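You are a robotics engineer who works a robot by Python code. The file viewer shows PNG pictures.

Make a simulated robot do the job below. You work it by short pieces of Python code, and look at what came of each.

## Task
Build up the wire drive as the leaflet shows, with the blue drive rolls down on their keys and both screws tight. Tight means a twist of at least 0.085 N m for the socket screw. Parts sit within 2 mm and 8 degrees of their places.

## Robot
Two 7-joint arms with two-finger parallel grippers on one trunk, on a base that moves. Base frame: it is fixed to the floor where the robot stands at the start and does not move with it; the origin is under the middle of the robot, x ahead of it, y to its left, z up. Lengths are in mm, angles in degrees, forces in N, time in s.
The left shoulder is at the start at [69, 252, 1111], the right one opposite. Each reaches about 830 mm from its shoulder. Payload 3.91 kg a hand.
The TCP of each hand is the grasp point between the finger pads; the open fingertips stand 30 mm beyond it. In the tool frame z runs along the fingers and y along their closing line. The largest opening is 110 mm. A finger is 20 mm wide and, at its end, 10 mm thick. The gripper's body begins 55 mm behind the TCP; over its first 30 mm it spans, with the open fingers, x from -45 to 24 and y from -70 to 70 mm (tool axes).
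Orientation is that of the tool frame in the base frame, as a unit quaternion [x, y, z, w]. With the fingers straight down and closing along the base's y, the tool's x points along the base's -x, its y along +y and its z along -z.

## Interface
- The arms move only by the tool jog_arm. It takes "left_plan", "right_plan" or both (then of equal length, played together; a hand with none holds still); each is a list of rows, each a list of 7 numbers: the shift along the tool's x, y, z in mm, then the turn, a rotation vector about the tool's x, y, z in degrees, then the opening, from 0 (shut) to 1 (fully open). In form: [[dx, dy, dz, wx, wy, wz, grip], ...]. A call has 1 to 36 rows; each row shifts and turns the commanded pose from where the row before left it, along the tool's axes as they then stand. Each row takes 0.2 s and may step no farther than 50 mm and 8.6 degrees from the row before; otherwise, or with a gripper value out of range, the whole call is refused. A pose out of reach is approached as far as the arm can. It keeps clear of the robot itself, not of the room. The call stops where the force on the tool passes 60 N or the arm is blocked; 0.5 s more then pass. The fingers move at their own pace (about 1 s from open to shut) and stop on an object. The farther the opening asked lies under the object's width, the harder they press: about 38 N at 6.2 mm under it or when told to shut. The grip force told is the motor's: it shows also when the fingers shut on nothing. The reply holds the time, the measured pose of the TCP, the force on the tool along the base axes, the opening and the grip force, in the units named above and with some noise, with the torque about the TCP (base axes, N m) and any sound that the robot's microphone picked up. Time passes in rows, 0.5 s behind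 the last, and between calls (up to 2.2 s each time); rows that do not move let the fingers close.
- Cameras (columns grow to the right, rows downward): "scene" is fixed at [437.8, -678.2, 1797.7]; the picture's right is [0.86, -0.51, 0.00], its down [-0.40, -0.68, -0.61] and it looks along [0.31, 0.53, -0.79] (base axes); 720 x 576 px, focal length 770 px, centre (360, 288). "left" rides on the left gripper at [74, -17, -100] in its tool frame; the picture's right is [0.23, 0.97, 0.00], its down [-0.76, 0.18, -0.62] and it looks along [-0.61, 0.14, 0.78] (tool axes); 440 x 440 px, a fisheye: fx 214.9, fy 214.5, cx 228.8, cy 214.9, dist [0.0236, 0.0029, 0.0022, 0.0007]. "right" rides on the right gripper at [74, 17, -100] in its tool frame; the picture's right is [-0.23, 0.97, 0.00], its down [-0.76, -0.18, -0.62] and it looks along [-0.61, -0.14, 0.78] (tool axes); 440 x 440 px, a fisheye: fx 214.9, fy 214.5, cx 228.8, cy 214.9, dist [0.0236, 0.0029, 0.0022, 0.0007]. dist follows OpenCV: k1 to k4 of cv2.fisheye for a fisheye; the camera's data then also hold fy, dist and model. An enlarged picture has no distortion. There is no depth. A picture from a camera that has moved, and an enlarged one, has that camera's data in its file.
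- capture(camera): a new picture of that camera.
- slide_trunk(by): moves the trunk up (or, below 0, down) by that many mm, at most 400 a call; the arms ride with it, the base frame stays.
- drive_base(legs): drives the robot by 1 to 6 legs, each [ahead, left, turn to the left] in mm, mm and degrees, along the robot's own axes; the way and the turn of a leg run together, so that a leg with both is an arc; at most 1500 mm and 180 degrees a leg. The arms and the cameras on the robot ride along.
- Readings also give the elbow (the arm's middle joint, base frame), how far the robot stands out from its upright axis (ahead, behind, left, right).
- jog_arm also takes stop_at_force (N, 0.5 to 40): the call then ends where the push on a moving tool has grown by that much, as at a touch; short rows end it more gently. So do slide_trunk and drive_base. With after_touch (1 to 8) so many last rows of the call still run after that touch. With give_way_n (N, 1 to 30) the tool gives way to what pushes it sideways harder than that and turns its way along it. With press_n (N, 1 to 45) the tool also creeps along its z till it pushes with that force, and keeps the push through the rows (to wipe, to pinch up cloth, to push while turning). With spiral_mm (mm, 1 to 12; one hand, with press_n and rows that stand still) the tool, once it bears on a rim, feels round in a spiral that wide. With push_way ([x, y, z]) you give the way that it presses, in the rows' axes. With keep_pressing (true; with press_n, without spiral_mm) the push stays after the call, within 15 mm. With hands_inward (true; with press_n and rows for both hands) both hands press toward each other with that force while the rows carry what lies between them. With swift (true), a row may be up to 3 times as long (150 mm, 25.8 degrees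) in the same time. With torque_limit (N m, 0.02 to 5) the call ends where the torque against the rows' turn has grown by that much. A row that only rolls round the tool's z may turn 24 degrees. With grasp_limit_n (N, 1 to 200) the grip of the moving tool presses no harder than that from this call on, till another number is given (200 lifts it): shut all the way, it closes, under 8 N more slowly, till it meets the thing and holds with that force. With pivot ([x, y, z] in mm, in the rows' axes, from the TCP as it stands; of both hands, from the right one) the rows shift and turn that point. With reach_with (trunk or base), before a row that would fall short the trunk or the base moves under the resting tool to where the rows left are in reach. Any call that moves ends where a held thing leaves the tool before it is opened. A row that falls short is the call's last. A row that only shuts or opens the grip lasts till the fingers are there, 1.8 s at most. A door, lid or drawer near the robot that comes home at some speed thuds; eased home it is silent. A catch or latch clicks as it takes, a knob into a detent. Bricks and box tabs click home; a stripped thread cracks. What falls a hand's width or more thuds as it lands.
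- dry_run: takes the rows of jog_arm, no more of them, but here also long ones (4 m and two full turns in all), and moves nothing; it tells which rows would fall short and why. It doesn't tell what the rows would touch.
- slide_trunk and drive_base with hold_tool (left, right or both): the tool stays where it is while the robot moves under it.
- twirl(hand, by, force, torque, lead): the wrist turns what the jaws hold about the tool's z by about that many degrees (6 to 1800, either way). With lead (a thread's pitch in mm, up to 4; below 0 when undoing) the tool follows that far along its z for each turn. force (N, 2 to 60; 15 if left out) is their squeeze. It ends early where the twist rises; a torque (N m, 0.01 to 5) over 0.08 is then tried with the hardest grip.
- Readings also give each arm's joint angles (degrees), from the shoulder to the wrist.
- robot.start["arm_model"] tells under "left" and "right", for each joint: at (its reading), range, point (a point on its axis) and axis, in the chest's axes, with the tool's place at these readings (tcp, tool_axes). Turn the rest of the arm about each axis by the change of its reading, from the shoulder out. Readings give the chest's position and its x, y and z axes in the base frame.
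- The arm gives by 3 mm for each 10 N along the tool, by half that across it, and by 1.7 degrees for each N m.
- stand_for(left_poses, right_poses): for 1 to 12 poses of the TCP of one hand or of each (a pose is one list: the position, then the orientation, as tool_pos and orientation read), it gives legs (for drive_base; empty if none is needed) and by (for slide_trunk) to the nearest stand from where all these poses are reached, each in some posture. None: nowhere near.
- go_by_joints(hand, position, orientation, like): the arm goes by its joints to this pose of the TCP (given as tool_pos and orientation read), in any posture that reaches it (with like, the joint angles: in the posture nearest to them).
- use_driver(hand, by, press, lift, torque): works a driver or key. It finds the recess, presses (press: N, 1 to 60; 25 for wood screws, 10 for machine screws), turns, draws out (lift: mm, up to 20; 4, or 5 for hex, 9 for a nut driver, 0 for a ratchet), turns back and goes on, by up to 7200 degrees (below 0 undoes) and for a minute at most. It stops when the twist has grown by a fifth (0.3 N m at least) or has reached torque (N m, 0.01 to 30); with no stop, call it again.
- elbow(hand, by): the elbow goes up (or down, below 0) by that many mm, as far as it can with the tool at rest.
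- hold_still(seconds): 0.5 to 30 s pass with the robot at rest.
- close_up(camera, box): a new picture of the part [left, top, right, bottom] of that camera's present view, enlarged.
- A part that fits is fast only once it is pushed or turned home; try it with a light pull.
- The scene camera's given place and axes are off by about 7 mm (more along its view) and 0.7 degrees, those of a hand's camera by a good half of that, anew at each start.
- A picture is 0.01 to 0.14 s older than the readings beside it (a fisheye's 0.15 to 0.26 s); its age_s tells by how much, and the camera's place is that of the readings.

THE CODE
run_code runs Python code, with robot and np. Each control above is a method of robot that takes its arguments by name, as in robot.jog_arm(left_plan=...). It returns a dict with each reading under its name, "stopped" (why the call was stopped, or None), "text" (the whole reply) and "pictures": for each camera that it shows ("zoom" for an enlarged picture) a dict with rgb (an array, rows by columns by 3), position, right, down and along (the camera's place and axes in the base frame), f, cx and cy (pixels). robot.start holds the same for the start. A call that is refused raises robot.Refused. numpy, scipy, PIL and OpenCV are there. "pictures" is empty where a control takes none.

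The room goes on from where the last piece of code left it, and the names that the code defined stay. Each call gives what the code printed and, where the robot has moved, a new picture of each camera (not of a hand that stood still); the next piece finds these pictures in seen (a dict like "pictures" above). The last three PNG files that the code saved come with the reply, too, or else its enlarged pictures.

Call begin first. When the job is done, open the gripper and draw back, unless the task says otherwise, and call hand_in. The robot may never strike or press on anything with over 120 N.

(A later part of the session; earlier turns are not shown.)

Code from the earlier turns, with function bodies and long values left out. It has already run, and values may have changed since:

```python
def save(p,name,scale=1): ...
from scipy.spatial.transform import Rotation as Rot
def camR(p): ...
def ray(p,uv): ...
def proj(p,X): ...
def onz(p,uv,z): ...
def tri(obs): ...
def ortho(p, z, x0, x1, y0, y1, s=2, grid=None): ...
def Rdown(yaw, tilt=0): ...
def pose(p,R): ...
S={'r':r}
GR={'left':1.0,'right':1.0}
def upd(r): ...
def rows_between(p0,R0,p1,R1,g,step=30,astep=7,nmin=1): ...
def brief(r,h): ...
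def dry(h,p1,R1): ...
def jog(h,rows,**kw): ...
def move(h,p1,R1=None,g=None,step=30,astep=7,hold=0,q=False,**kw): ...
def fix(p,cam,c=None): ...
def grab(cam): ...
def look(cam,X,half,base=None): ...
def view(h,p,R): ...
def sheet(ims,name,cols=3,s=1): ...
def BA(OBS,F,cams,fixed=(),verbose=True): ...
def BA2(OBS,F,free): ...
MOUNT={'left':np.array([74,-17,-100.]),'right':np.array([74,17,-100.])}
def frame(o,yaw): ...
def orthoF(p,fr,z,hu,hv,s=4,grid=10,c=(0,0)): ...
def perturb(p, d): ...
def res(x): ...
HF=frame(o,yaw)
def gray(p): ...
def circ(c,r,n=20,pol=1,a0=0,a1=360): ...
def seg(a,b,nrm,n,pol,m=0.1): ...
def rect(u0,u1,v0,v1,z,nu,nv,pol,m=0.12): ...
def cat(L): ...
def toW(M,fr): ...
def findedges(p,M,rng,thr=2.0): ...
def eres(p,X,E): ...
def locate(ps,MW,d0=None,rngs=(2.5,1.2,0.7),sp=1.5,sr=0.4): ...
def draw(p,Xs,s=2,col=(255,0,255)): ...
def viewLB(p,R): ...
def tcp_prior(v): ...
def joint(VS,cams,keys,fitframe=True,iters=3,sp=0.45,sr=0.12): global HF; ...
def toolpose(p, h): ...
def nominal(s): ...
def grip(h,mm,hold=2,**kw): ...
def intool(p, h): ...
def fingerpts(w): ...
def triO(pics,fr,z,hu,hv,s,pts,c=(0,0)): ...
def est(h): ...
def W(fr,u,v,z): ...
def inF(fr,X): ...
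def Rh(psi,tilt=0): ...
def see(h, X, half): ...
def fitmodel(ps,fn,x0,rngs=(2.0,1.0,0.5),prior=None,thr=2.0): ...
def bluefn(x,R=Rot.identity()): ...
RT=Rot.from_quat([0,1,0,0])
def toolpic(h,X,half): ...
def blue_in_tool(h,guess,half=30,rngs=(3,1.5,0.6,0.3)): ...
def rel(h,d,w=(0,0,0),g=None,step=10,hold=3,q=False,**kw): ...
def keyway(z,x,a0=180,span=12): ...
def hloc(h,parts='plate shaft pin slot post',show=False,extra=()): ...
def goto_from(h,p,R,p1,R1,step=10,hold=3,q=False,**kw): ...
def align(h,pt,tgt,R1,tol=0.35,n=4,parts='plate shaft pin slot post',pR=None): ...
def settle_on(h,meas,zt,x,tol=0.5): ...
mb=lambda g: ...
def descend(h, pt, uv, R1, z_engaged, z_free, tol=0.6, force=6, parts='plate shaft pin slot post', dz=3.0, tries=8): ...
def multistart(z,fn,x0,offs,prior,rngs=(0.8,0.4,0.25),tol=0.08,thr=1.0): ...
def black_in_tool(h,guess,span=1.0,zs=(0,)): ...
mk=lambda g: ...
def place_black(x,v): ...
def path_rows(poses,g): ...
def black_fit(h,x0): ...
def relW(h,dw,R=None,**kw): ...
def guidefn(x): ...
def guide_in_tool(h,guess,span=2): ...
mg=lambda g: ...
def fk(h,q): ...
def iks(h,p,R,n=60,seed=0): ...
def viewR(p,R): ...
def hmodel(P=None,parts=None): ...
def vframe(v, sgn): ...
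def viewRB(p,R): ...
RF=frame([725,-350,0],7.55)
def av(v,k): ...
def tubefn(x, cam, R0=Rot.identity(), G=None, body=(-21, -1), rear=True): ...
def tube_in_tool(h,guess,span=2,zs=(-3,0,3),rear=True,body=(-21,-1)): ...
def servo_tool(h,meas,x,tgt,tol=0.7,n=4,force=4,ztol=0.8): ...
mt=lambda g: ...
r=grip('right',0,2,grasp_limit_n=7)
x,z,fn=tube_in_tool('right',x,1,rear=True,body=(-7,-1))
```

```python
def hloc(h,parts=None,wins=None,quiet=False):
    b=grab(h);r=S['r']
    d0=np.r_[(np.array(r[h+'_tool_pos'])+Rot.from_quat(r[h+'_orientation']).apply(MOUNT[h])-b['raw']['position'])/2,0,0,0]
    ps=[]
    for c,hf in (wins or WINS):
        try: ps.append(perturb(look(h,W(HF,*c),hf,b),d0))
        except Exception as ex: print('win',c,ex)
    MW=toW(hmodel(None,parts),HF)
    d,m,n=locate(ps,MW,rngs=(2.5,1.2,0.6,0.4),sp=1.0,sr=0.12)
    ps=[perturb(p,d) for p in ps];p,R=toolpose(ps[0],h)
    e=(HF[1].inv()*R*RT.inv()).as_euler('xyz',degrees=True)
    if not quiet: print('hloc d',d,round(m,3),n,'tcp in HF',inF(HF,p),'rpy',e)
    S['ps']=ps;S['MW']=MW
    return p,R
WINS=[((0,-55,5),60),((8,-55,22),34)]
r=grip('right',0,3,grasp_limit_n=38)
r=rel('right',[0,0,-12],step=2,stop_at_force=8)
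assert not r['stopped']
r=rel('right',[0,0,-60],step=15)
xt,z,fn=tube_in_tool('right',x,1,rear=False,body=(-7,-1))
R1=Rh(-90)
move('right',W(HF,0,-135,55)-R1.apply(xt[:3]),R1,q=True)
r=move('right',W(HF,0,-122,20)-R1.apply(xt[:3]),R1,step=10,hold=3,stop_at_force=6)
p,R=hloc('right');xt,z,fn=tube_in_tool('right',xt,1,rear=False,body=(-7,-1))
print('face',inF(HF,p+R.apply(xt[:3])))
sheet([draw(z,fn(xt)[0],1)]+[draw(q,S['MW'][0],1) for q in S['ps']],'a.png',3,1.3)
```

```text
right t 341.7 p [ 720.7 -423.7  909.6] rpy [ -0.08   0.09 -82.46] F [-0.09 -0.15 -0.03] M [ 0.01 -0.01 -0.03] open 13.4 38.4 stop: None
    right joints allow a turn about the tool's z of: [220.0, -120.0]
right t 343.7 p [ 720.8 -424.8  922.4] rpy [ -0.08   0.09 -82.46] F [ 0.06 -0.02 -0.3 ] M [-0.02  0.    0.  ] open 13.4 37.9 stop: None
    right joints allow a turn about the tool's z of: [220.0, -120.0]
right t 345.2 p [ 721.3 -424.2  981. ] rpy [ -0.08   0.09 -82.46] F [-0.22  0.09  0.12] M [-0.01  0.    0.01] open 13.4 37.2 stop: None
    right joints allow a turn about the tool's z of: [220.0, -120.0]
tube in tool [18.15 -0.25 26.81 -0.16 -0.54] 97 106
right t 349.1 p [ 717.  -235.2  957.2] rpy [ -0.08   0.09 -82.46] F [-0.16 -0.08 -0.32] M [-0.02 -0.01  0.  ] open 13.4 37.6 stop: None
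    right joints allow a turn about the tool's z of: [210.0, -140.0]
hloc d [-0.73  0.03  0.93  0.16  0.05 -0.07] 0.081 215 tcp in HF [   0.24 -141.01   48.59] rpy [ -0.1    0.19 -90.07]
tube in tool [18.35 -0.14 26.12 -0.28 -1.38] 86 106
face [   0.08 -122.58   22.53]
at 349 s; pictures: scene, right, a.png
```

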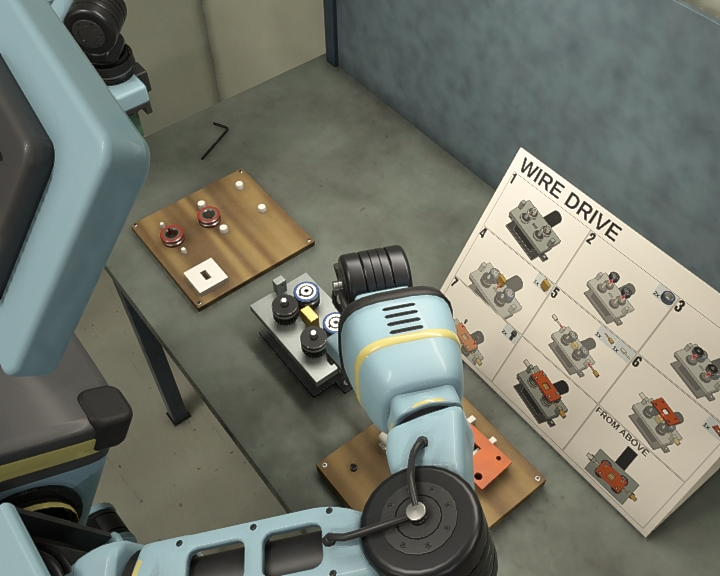

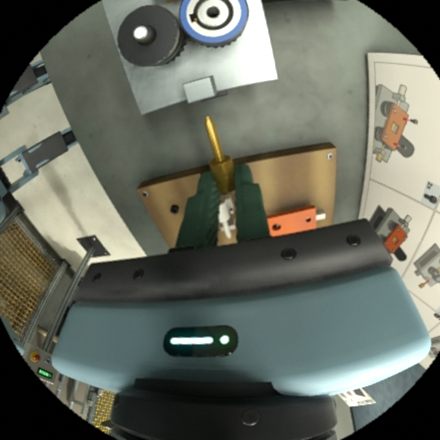

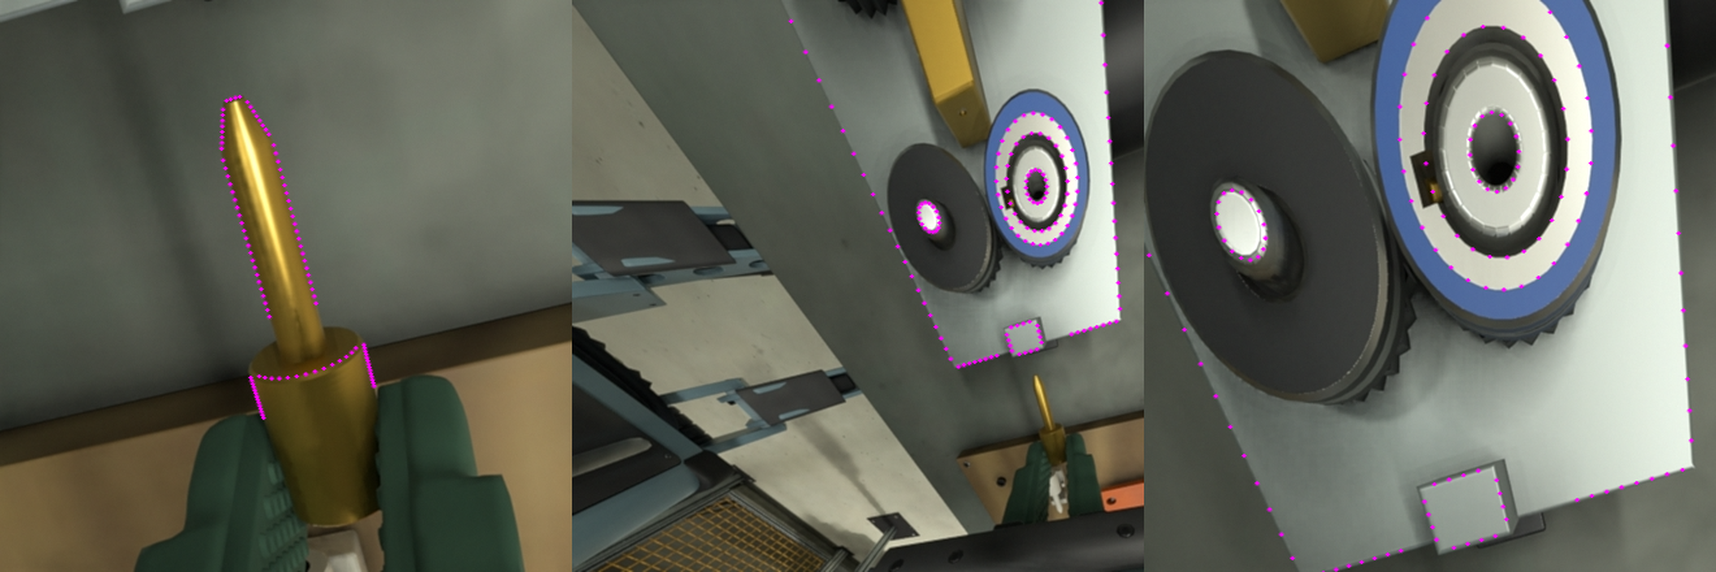

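```python
tip=np.array([48.3,-0.3,26.6])
p,R=align('right',tip,[0,-84,18.2],R1,tol=0.7,n=4,parts=None,pR=(p,R))
for i in range(3):
    r=rel('right',[4.5,0,0],step=1,hold=4,stop_at_force=4)
    p,R=hloc('right',quiet=True);print('tip',inF(HF,p+R.apply(tip)),'F(HF)',HF[1].inv().apply(r.get('right_mean force',r['right_force'])))
    if r['stopped']:break
z=toolpic('right',[35,0,26],35)
sheet([draw(z,tubefn(xt,z['position'])[0],2)],'a.png')
```

```text
err [-0.05 -8.62  3.96] 0.23
hloc d [ 0.02 -0.88  0.89  0.22  0.01 -0.03] 0.089 219 tcp in HF [   1.22 -132.8    44.39] rpy [  0.35  -0.07 -90.07]
  err [ 1.15 -0.54 -0.47] 0.36
hloc d [-0.41  0.05  1.31  0.36 -0.04 -0.16] 0.078 201 tcp in HF [   0.69 -131.26   45.11] rpy [ -0.04   0.4  -90.17]
  err [0.52 1.22 0.64] 0.43
hloc d [-0.05  0.3   0.97  0.27  0.03 -0.07] 0.083 215 tcp in HF [   0.17 -131.69   44.84] rpy [  0.09  -0.48 -90.05]
  err [-0.05  0.38 -0.36] 0.49
right t 353.8 p [ 714.  -220.6  953.3] rpy [ -0.04  -0.65 -82.46] F [-0.02  0.14 -0.24] M [-0.02 -0.01  0.01] open 13.4 37.8 stop: None
    right joints allow a turn about the tool's z of: [210.0, -150.0]
tip [ -0.83 -78.78  17.3 ] F(HF) [-0.    0.14 -0.24]
right t 355.8 p [ 713.6 -217.6  953.3] rpy [ -0.04  -0.65 -82.46] F [-0.13 -0.24 -0.14] M [0.01 0.02 0.01] open 13.4 37.7 stop: None
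    right joints allow a turn about the tool's z of: [210.0, -150.0]
tip [ -0.44 -75.1   16.75] F(HF) [-0.16 -0.22 -0.14]
right t 357.8 p [ 713.4 -213.4  953.8] rpy [ -0.04  -0.65 -82.46] F [ 0.42 -0.04 -0.34] M [ 0.    0.   -0.04] open 13.4 38.1 stop: None
    right joints allow a turn about the tool's z of: [210.0, -150.0]
tip [ -0.64 -70.11  16.8 ] F(HF) [ 0.41 -0.09 -0.34]
at 358 s; pictures: scene, right, a.png
```

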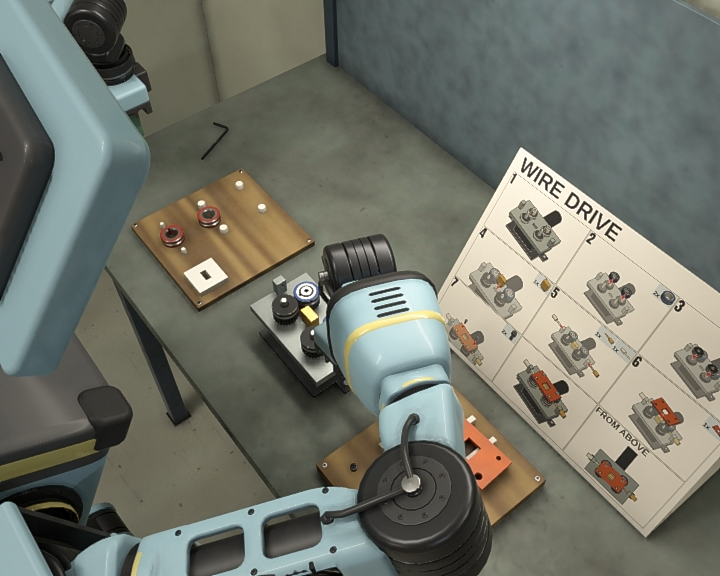

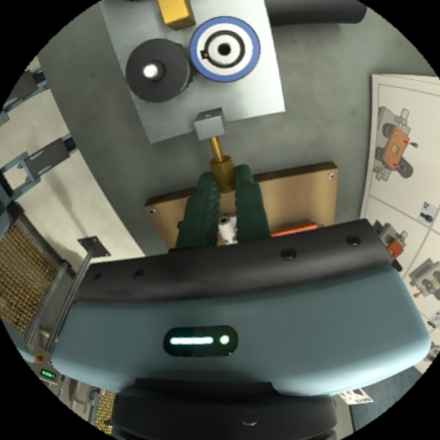

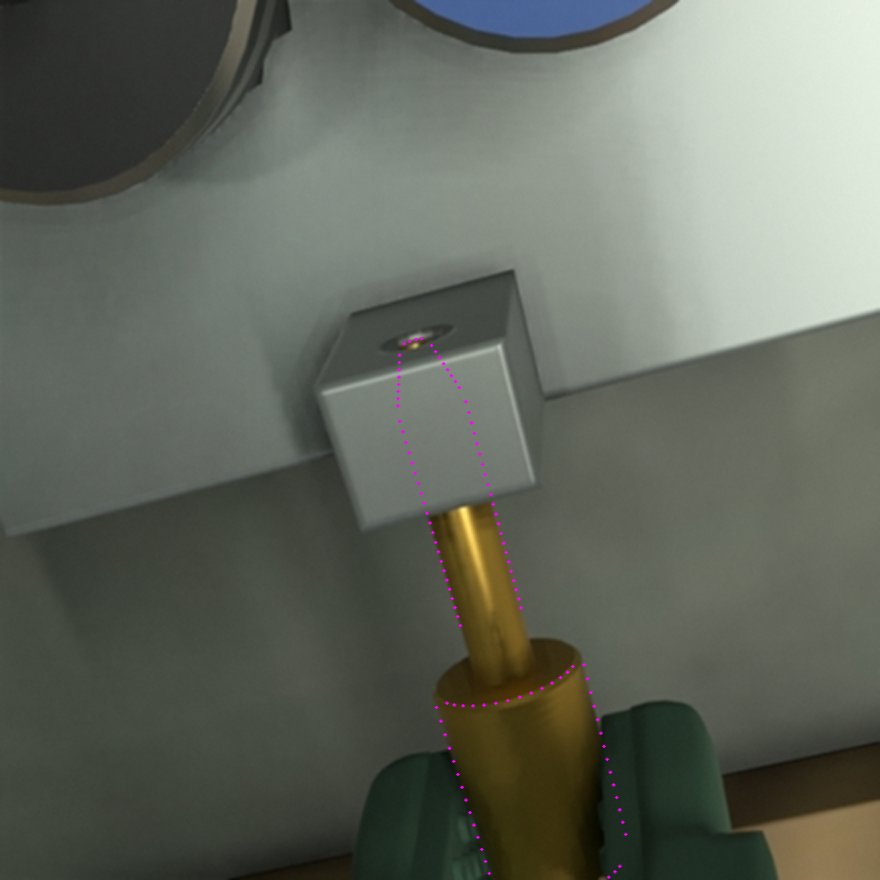

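```python
r=rel('right',[23,0,0],step=1,hold=4,stop_at_force=10)
p,R=hloc('right');print('tip',inF(HF,p+R.apply(tip)),'F(HF)',HF[1].inv().apply(r.get('right_mean force',r['right_force'])))
z=toolpic('right',[30,0,26],35)
sheet([draw(z,tubefn(xt,z['position'])[0],2)],'a.png')
```

```text
right t 363.2 p [ 711.5 -195.2  952.8] rpy [ -0.23  -0.96 -82.29] F [ 1.5 -3.  -0.7] M [-0.07 -0.04 -0.03] open 13.4 37.8 stop: stopped in row 24 (right hand): the force on the tool changed by as much as was asked; the commanded pose now lies on the row's line, as far along as the tool got
    right joints allow a turn about the tool's z of: [210.0, -150.0] | heard: snap | stopped in row 24 (right hand): the force on the tool changed by as much as was asked; the commanded pose now lies on the row's line, as far along as the tool got
hloc d [-0.57 -0.49  1.17  0.31 -0.02 -0.12] 0.063 197 tcp in HF [  -0.06 -100.17   43.15] rpy [ -0.13  -0.58 -89.91]
tip [ -0.49 -52.14  16.06] F(HF) [ 1.09 -3.17 -0.7 ]
at 363 s; pictures: scene, right, a.png
```

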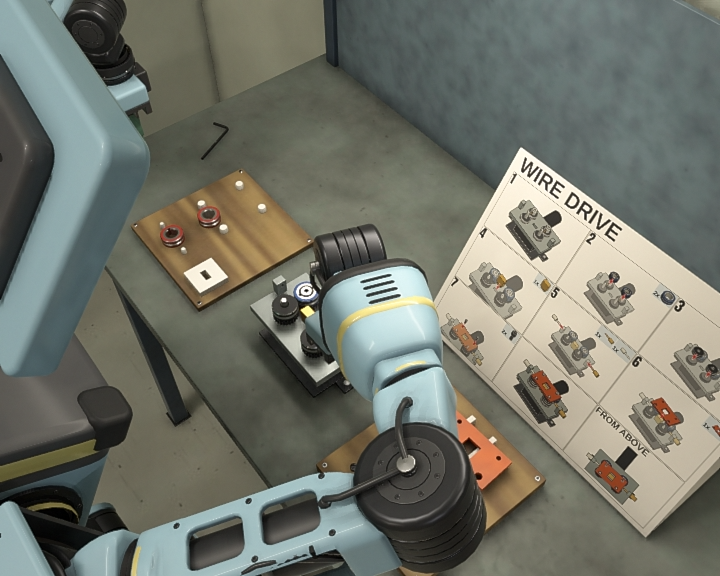

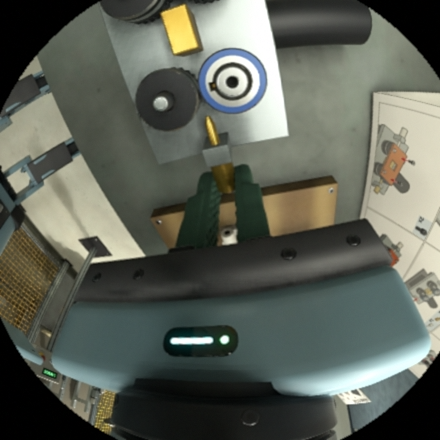

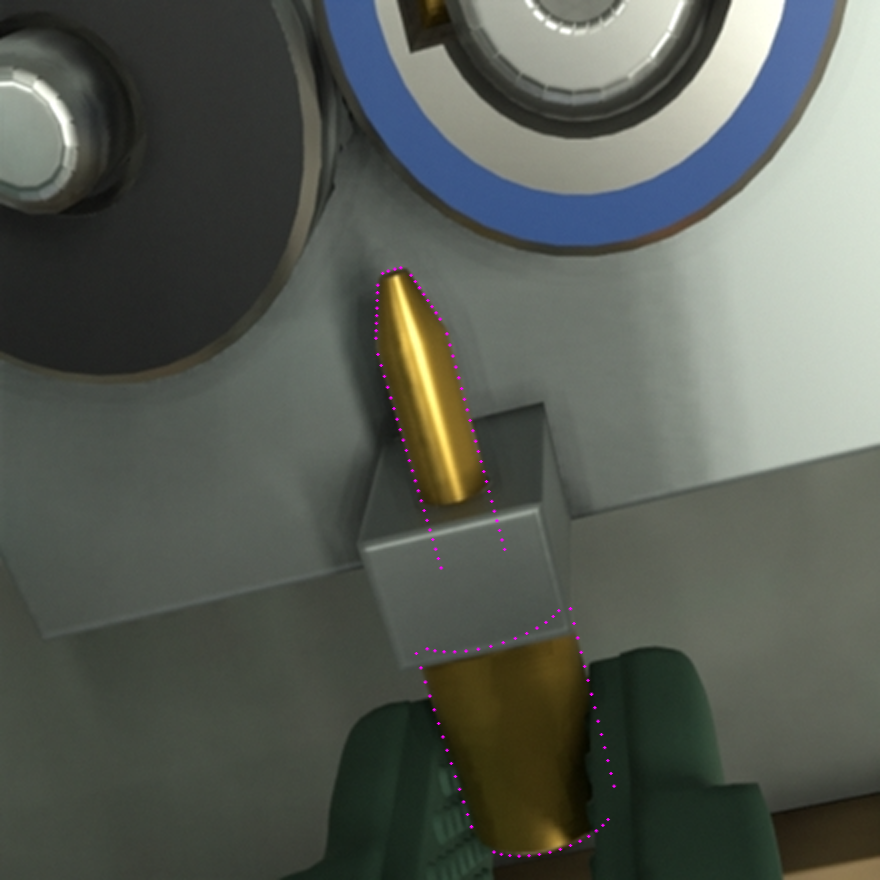

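```python
r=rel('right',[-1.5,0,0],step=0.25,hold=4,stop_at_force=6)
p,R=hloc('right',quiet=True);print('tip',inF(HF,p+R.apply(tip)),'F(HF)',HF[1].inv().apply(r.get('right_mean force',r['right_force'])))
```

```text
right t 365.4 p [ 711.5 -195.3  952.8] rpy [ -0.23  -0.96 -82.29] F [-0.25 -0.23 -0.15] M [-0.02 -0.01 -0.03] open 13.4 37.8 stop: None
    right joints allow a turn about the tool's z of: [210.0, -150.0]
tip [ -0.49 -52.13  16.04] F(HF) [-0.28 -0.2  -0.15]
at 365 s; pictures: scene, 950_zoom.png, 951_zoom.png
```

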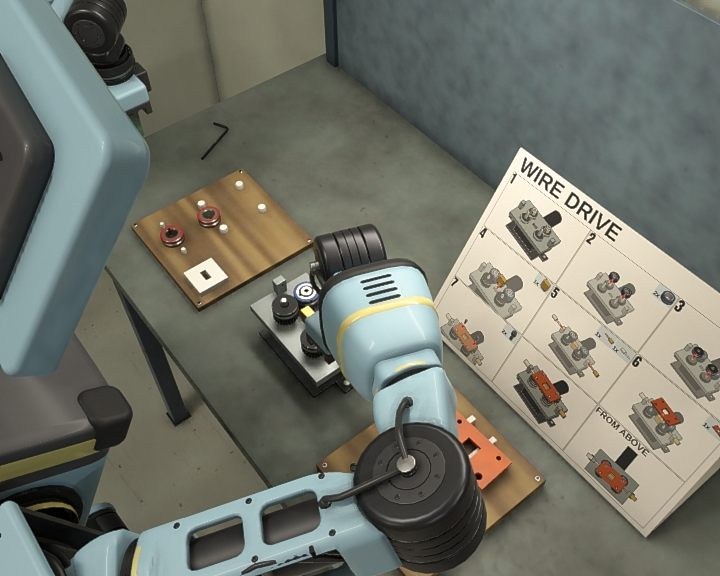

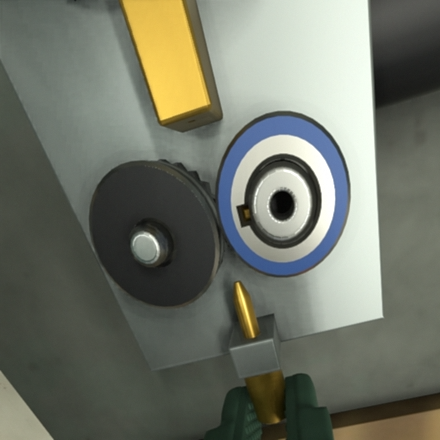

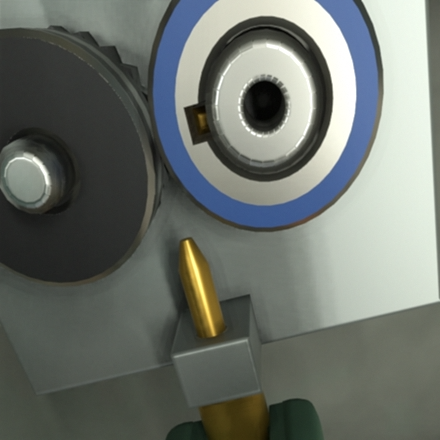

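```python
r=rel('right',[-1.25,0,0],step=0.25,hold=4,stop_at_force=3)
p,R=hloc('right',quiet=True);t=inF(HF,p+R.apply(tip));print('tip',t,'F(HF)',HF[1].inv().apply(r.get('right_mean force',r['right_force'])))
if t[1]>-52.6:
    r=rel('right',[1.0,0,0],step=0.5,hold=2,q=True)
    r=grip('right',32,2)
    r=rel('right',[0,0,-45],step=10)
    move('right',W(RF,-14,47.5+18.5,990),Rh(-180),q=True)
    print(dry('right',W(RF,-14,47.5+18.5,935),Rh(-270)))
    move('right',W(RF,-14,47.5+18.5,975),Rh(-270),q=True)
    r=move('right',W(RF,-14,47.5+18.5,935),Rh(-270),hold=3)
    p,R=est('right')
    x,z,fn=tube_in_tool('right',R.inv().apply(W(RF,-14,47.5,883)-p),3);print(inF(RF,p+R.apply(x[:3])))
    sheet([draw(z,fn(x)[0],2)],'a.png')
```

```text
right t 367.2 p [ 711.5 -195.3  952.8] rpy [ -0.23  -0.96 -82.29] F [-0.3  0.7  0.4] M [-0.01 -0.04 -0.01] open 13.4 37.7 stop: stopped in row 6 (right hand): the force on the tool changed by as much as was asked; the commanded pose now lies on the row's line, as far along as the tool got
    right joints allow a turn about the tool's z of: [210.0, -150.0] | stopped in row 6 (right hand): the force on the tool changed by as much as was asked; the commanded pose now lies on the row's line, as far along as the tool got
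tip [ -0.46 -52.15  16.1 ] F(HF) [-0.21  0.73  0.4 ]
right t 369.4 p [ 711.7 -194.9  952.8] rpy [ -0.23  -0.96 -82.29] F [ 0.06 -0.12  0.06] M [-0.01 -0.01  0.  ] open 32.3 0.0 stop: None
    right joints allow a turn about the tool's z of: [210.0, -150.0]
right t 371.1 p [ 711.8 -194.1  997.2] rpy [ -0.23  -0.96 -82.29] F [ 0.08 -0.18  0.12] M [ 0.02 -0.03 -0.03] open 32.3 0.0 stop: None
    right joints allow a turn about the tool's z of: [210.0, -150.0]
every row is in reach
right t 378.2 p [ 702.8 -287.   935.6] rpy [-0.08  0.09 97.7 ] F [-0.06  0.06 -0.15] M [ 0.02  0.04 -0.01] open 32.3 0.0 stop: None
    right joints allow a turn about the tool's z of: [30.0, -320.0]
tube in tool [17.71 -0.81 51.8  -0.03 -0.16] 97 120
[-13.2   48.64 883.47]
at 378 s; pictures: scene, right, a.png
```

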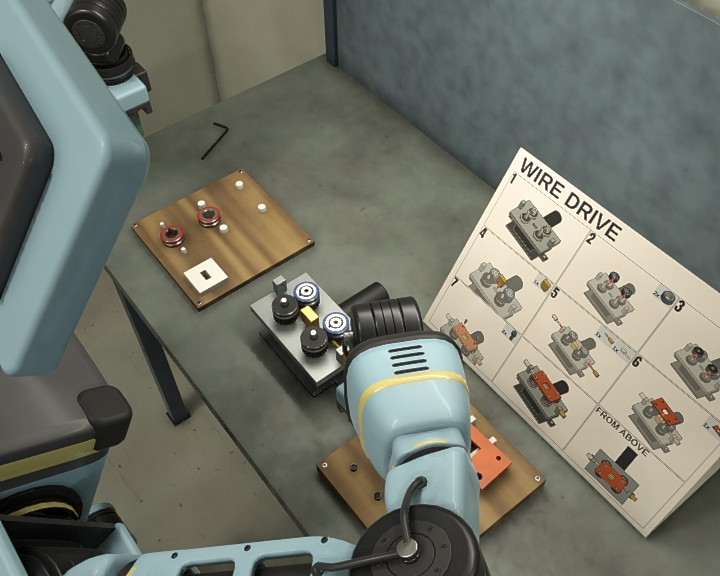

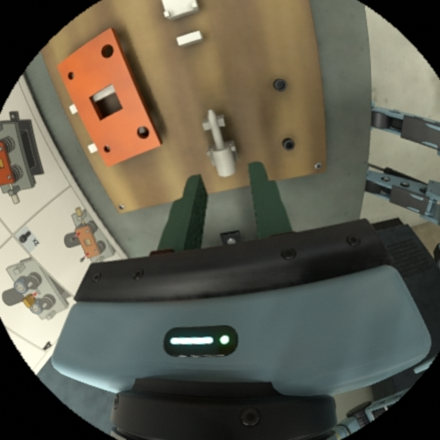

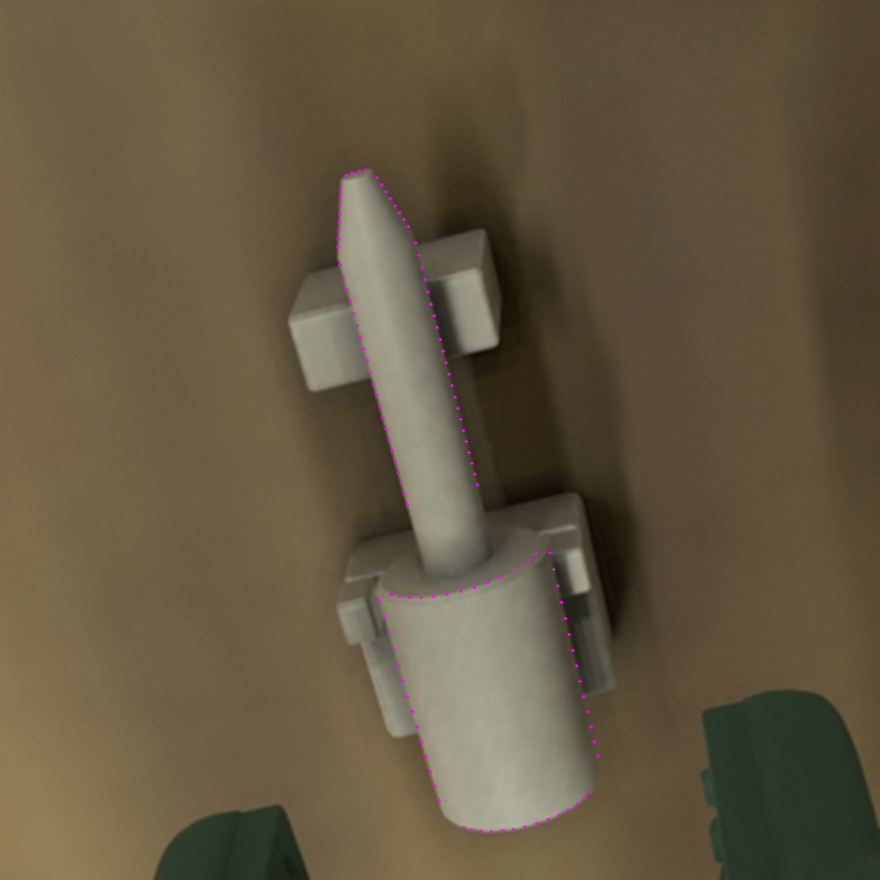

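```python
mt=lambda g:tube_in_tool('right',g,2,(-4,-2,0,2,4))[0]
x,hit=servo_tool('right',mt,x,[18.8,0,34],1.0,3,ztol=2.5)
x,hit=servo_tool('right',mt,x,[18.8,0,26.3],0.7,6,ztol=0.5)
r=grip('right',0,2,grasp_limit_n=7)
if 13<r['right_opening']<16:
    r=grip('right',0,3,grasp_limit_n=38)
    r=rel('right',[0,0,-12],step=2,stop_at_force=8)
    if not r['stopped']: r=rel('right',[0,0,-100],step=20)
xt,z,fn=tube_in_tool('right',x,1,rear=False,body=(-7,-1))
sheet([draw(z,fn(xt)[0],2)],'a.png')
R1=Rh(-270);print(dry('right',W(HF,0,140,100),R1),dry('right',W(HF,0,140,45),R1))
```

```text
tube in tool [19.15  1.46 33.18  0.04  0.16] 99 120
tube in tool [18.99  0.08 33.1   0.05  0.31] 93 120
tube in tool [18.76  1.03 27.19 -0.03 -0.22] 94 120
tube in tool [17.98  0.5  25.95 -0.04 -0.17] 95 120
tube in tool [19.47  0.31 26.01  0.   -0.  ] 91 120
tube in tool [18.7  -0.27 25.67  0.03  0.63] 97 120
tube in tool [18.63 -0.29 27.09 -0.06 -0.13] 96 120
tube in tool [19.41  0.27 25.97 -0.04 -0.13] 97 120
right t 389.4 p [ 701.5 -285.3  909.4] rpy [-0.08  0.09 97.7 ] F [-0.07  0.2   0.17] M [-0.03 -0.01  0.02] open 13.8 9.7 stop: None
    right joints allow a turn about the tool's z of: [20.0, -320.0]
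right t 390.3 p [ 701.5 -285.3  909.4] rpy [-0.08  0.09 97.7 ] F [ 0.35 -0.1  -0.36] M [0.03 0.   0.04] open 13.3 38.0 stop: None
    right joints allow a turn about the tool's z of: [20.0, -320.0]
right t 392.3 p [ 701.3 -285.2  922.8] rpy [-0.08  0.09 97.7 ] F [-0.31  0.03  0.12] M [-0.02  0.   -0.01] open 13.3 38.3 stop: None
    right joints allow a turn about the tool's z of: [20.0, -320.0]
right t 394.0 p [ 702.7 -285.2 1021.7] rpy [-0.08  0.09 97.7 ] F [-0.23 -0.01  0.45] M [-0.02 -0.04 -0.03] open 13.3 38.3 stop: None
    right joints allow a turn about the tool's z of: [30.0, -320.0]
tube in tool [19.57 -0.09 25.94  0.39  0.25] 95 106
every row is in reach every row is in reach
at 394 s; pictures: scene, right, a.png
```

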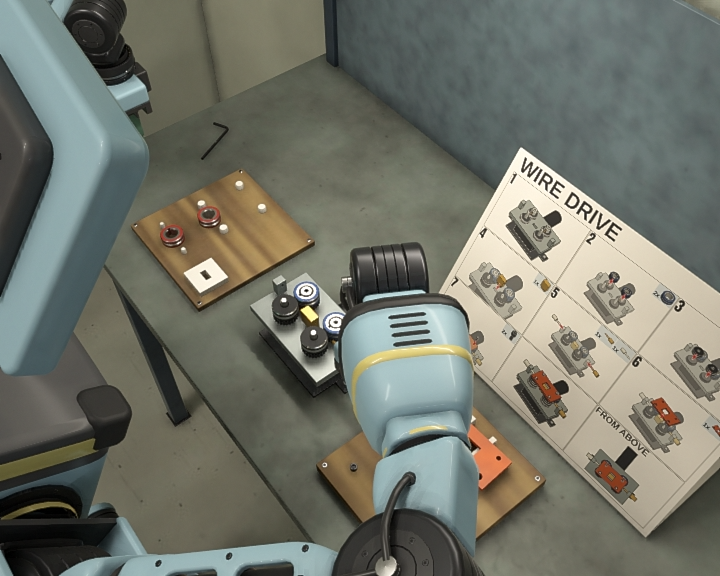

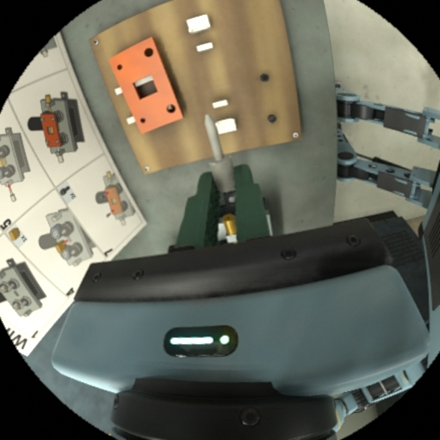

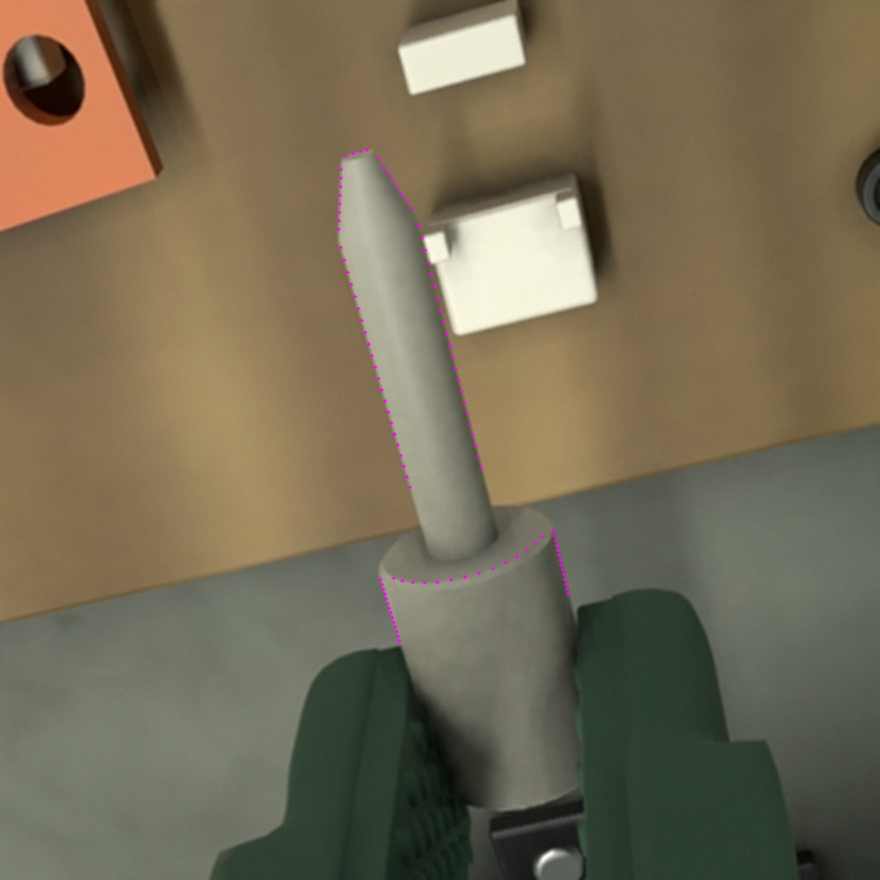

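```python
WINS=[((0,55,5),55),((8,55,22),34)]
tip=np.array([49.5,0.0,26.5])
move('right',W(HF,0,142,108),R1,q=True)
r=move('right',W(HF,0,142,47),R1,step=10,hold=3,stop_at_force=6)
p,R=align('right',tip,[0,84.5,17.4],R1,tol=0.8,n=4,parts=None)
ims=[draw(q,S['MW'][0],1) for q in S['ps']]
for i in range(3):
    r=rel('right',[4.5,0,0],step=1,hold=4,stop_at_force=4)
    p,R=hloc('right',quiet=True);print('tip',inF(HF,p+R.apply(tip)),'F(HF)',HF[1].inv().apply(r.get('right_mean force',r['right_force'])))
    if r['stopped']:break
z=toolpic('right',[35,0,26],35)
sheet(ims+[draw(z,tubefn(xt,z['position'])[0],1)],'a.png',3,1.3)
```

```text
right t 400.6 p [679.9  42.9 956.4] rpy [-0.08  0.09 97.7 ] F [-0.33 -0.27 -0.31] M [ 0.02 -0.01  0.01] open 13.3 38.1 stop: None
    right joints allow a turn about the tool's z of: [10.0, -330.0]
hloc d [-1.   -1.82  0.5   0.14 -0.28  0.02] 0.042 213 tcp in HF [  0.11 137.95  47.36] rpy [-0.43  0.04 90.09]
  err [0.38 3.93 3.5 ] 0.44
hloc d [-0.07 -1.95  0.76  0.09 -0.27  0.03] 0.043 208 tcp in HF [  0.1  135.02  43.26] rpy [ 0.29  0.14 90.09]
  err [ 0.05  0.95 -0.51] 0.34
hloc d [-0.31 -1.97  0.04  0.   -0.32  0.03] 0.044 215 tcp in HF [  0.73 134.31  43.2 ] rpy [-0.01 -0.23 89.59]
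  err [ 0.38  0.41 -0.9 ] 0.46
right t 404.4 p [681.5  34.5 952.1] rpy [ 0.22 -0.42 97.13] F [-0.19 -0.16  0.2 ] M [0.   0.01 0.01] open 13.3 38.0 stop: None
    right joints allow a turn about the tool's z of: [10.0, -340.0]
tip [-0.72 79.41 16.51] F(HF) [-0.21 -0.13  0.2 ]
right t 406.4 p [682.4  29.7 952.1] rpy [ 0.22 -0.42 97.13] F [ 0.24  0.03 -0.1 ] M [-0.02  0.02  0.05] open 13.3 37.8 stop: None
    right joints allow a turn about the tool's z of: [10.0, -340.0]
tip [-0.26 75.65 16.03] F(HF) [ 0.24 -0.   -0.1 ]
right t 408.4 p [681.9  24.8 953.1] rpy [ 0.22 -0.42 97.13] F [-0.14  0.08  0.  ] M [0.01 0.02 0.  ] open 13.3 37.7 stop: None
    right joints allow a turn about the tool's z of: [10.0, -340.0]
tip [-0.02 70.23 16.71] F(HF) [-0.13  0.1   0.  ]
at 408 s; pictures: scene, right, a.png
```

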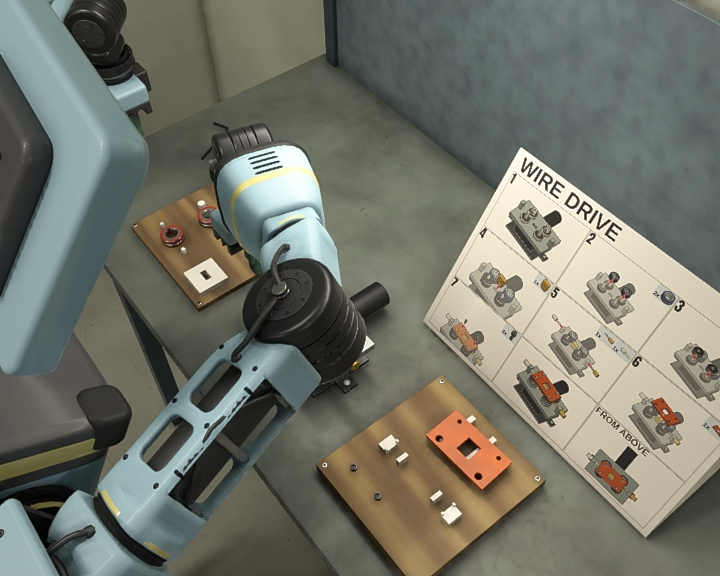

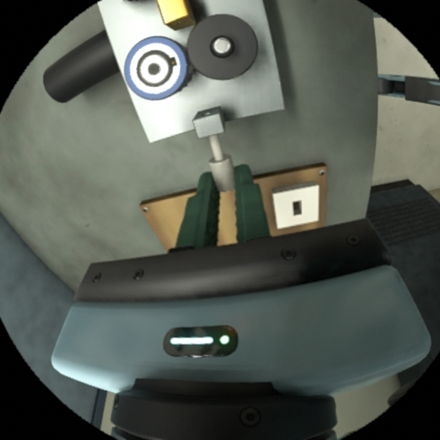

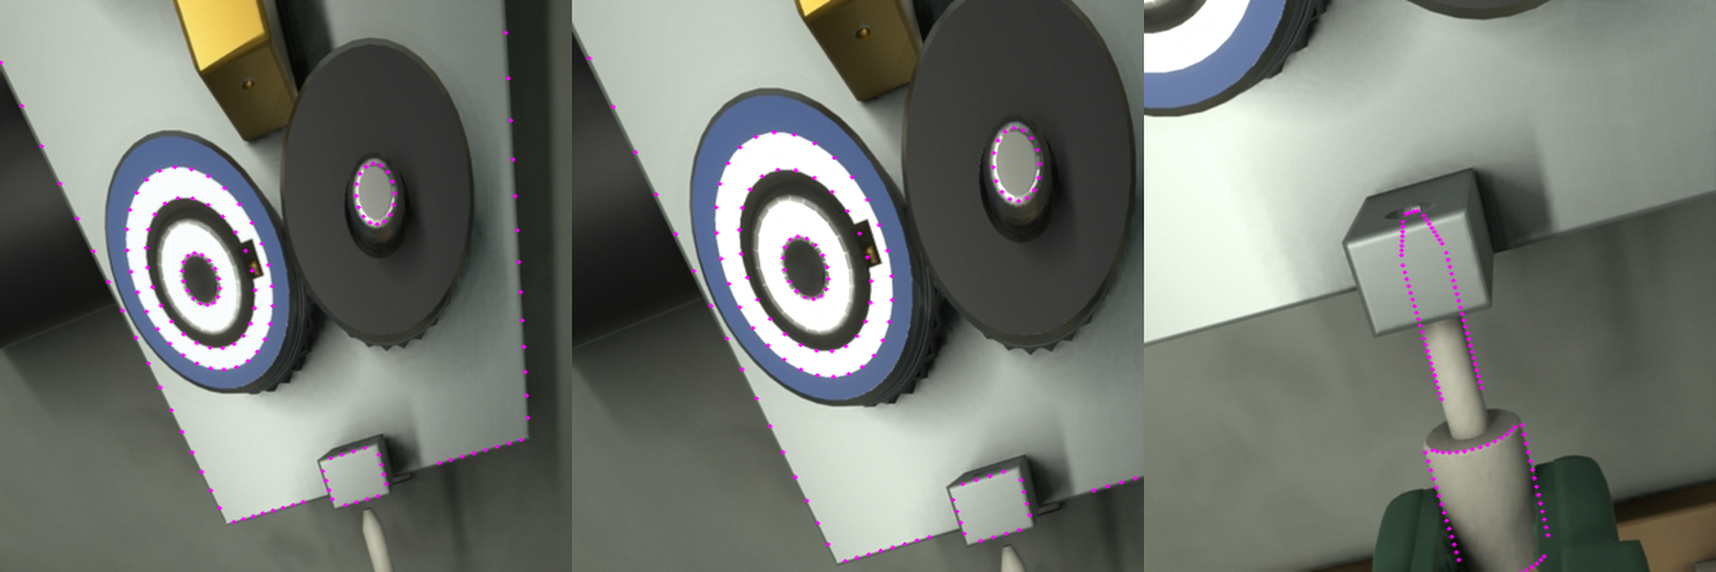

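```python
r=rel('right',[23,0,0],step=1,hold=4,stop_at_force=10)
p,R=hloc('right',quiet=True);print('tip',inF(HF,p+R.apply(tip)),'F(HF)',HF[1].inv().apply(r.get('right_mean force',r['right_force'])))
if 'snap' in r['text']:
    for i in range(2):
        r=rel('right',[-1.5,0,0],step=0.25,hold=4,stop_at_force=4)
        p,R=hloc('right',quiet=True);t=inF(HF,p+R.apply(tip));f=HF[1].inv().apply(r.get('right_mean force',r['right_force']));print('tip',t,'F(HF)',f)
        if f[1]<-0.5:break
z=toolpic('right',[30,0,26],35)
sheet([draw(z,tubefn(xt,z['position'])[0],2)],'a.png')
```

```text
right t 413.4 p [685.8   7.3 952.9] rpy [ 0.3  -0.34 97.13] F [ 1.2  4.  -3.8] M [0.07 0.04 0.07] open 13.3 38.0 stop: stopped in row 22 (right hand): the force on the tool changed by as much as was asked; the commanded pose now lies on the row's line, as far along as the tool got
    right joints allow a turn about the tool's z of: [10.0, -340.0] | heard: snap | stopped in row 22 (right hand): the force on the tool changed by as much as was asked; the commanded pose now lies on the row's line, as far along as the tool got
tip [-0.06 52.17 16.13] F(HF) [ 1.72  3.81 -3.8 ]
right t 415.6 p [685.8   7.4 952.8] rpy [ 0.47 -0.19 97.38] F [ 0.21 -0.45 -2.73] M [-0.1   0.04  0.08] open 13.3 37.5 stop: None
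    right joints allow a turn about the tool's z of: [10.0, -340.0]
tip [-0.04 52.19 16.21] F(HF) [ 0.15 -0.47 -2.73]
right t 417.8 p [685.8   7.5 952.8] rpy [ 0.49 -0.03 97.22] F [ 0.46 -3.47 -2.8 ] M [-0.08  0.04  0.04] open 13.3 38.5 stop: None
    right joints allow a turn about the tool's z of: [10.0, -340.0]
tip [-0.05 52.19 16.26] F(HF) [-0.  -3.5 -2.8]
at 418 s; pictures: scene, right, a.png
```

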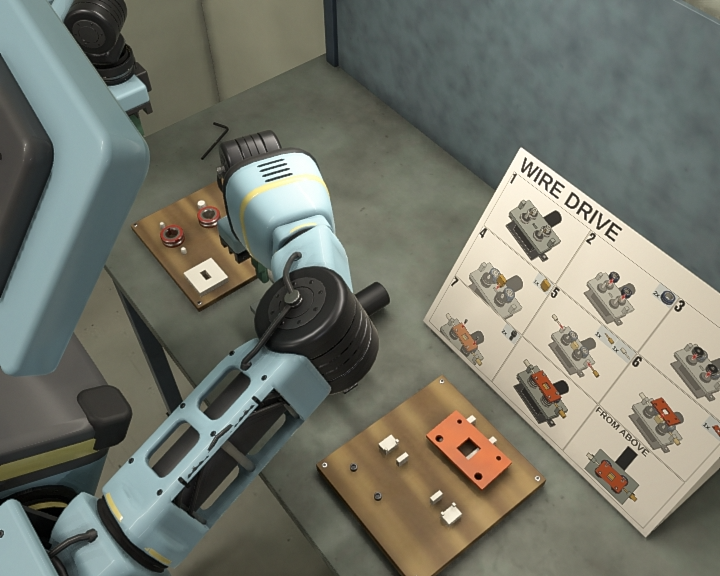

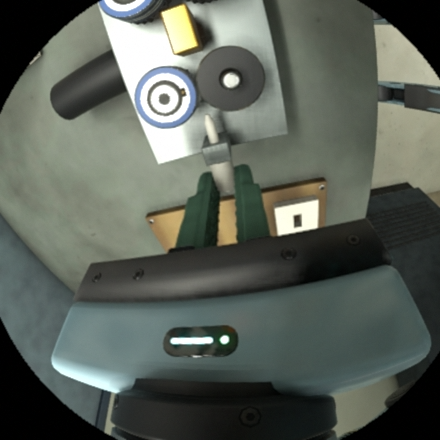

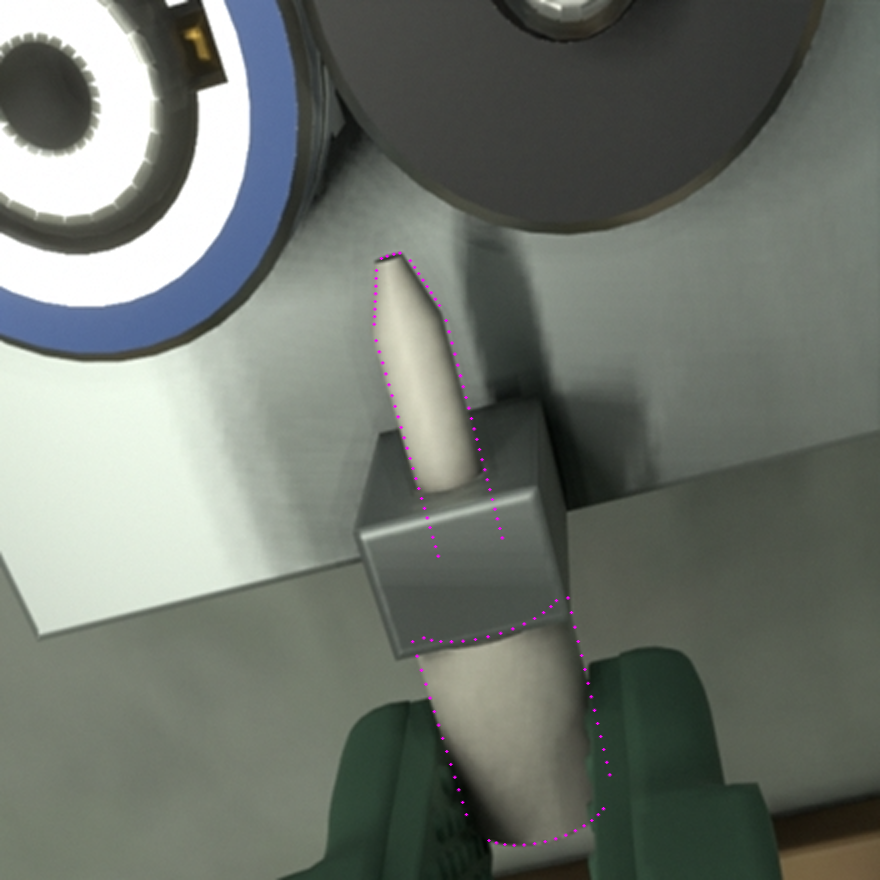

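```python
r=rel('right',[1.2,0,0.6],step=0.5,hold=2,q=True)
r=grip('right',32,2)
r=rel('right',[0,0,-55],step=10)
GR['right']=76/110
move('right',W(HF,-30,0,110),Rh(-180),q=True)
r=move('right',W(HF,0,-30,100),Rh(-90),hold=3)
WINS=[((0,0,5),110),((0,45,22),40),((0,-45,22),40)]
p,R=hloc('right');ov=orthoF(S['ps'][0],HF,18,55,115,4)
PD=dict(a=28.2,b=50,rb=5.3,rs=3.2,wu=12,wv=11)
def platefn(x,P=None,R0=Rot.identity()):
    P=P or PD;L=rect(-P['a'],P['a'],-P['b'],P['b'],0,14,26,0,.04)+rect(-P['wu'],P['wu'],-P['wv'],P['wv'],0,6,6,0,.12)
    for s in (1,-1):L+=[circ([-18.63,s*34.73,0],P['rb'],24,0),circ([18.63,s*34.73,0],P['rs'],16,0)]
    return toW(cat(L),(np.array(x[:3]),Rot.from_rotvec(np.radians(x[3:6]))*R0))
move('right',W(RF,60.5,-6,1000),Rh(-87),q=True)
r=move('right',W(RF,60.5,-6,945),Rh(-87),hold=3)
z=see('right',W(RF,60.5,-10,882),62)
keys=list(PD);fn=lambda x:platefn(x,dict(zip(keys,x[6:])),RF[1])
x,n,N=multistart(z,fn,[*W(RF,60.5,-13.5,882),0,0,3.1]+list(PD.values()),[np.array([a,b,0]) for a in (-2,0,2) for b in (-2,0,2)],[30,30,30,.2,.2,5]+[3]*6,rngs=(2,1,.5,.3),tol=0.1)
print(inF(RF,x[:3]),x[3:],n,N)
sheet([ov],'b.png');sheet([draw(z,fn(x)[0],2)],'a.png')
```

```text
right t 420.3 p [685.7   7.5 952.7] rpy [ 0.48 -0.03 97.29] F [-0.3  -0.47 -0.21] M [0.02 0.01 0.02] open 32.3 0.0 stop: None
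    right joints allow a turn about the tool's z of: [10.0, -340.0]
right t 422.2 p [ 686.4    9.1 1008.8] rpy [ 0.48 -0.03 97.29] F [-0.06  0.22 -0.03] M [ 0.01 -0.01  0.01] open 32.3 0.1 stop: None
    right joints allow a turn about the tool's z of: [10.0, -340.0]
right t 428.5 p [ 704.3 -122.1 1009.1] rpy [ -0.15   0.17 -82.46] F [ 0.28  0.02 -0.08] M [-0.02 -0.01  0.04] open 75.4 0.1 stop: None
    right joints allow a turn about the tool's z of: [190.0, -150.0]
hloc d [-1.22 -0.64 -0.15 -0.06 -0.22  0.05] 0.085 394 tcp in HF [  2.35 -28.03  98.69] rpy [  0.04   0.32 -90.05]
right t 431.6 p [ 786.8 -346.3  946.5] rpy [  0.03  -0.57 -79.29] F [ 0.31 -0.02 -0.41] M [0.02 0.01 0.02] open 75.4 0.0 stop: None
    right joints allow a turn about the tool's z of: [220.0, -120.0]
[ 60.65 -13.37 883.9 ] [ 0.05  0.    3.07 27.82 49.66  5.22  3.21 11.81 10.83] 159 184
at 432 s; pictures: scene, right, b.png, a.png
```

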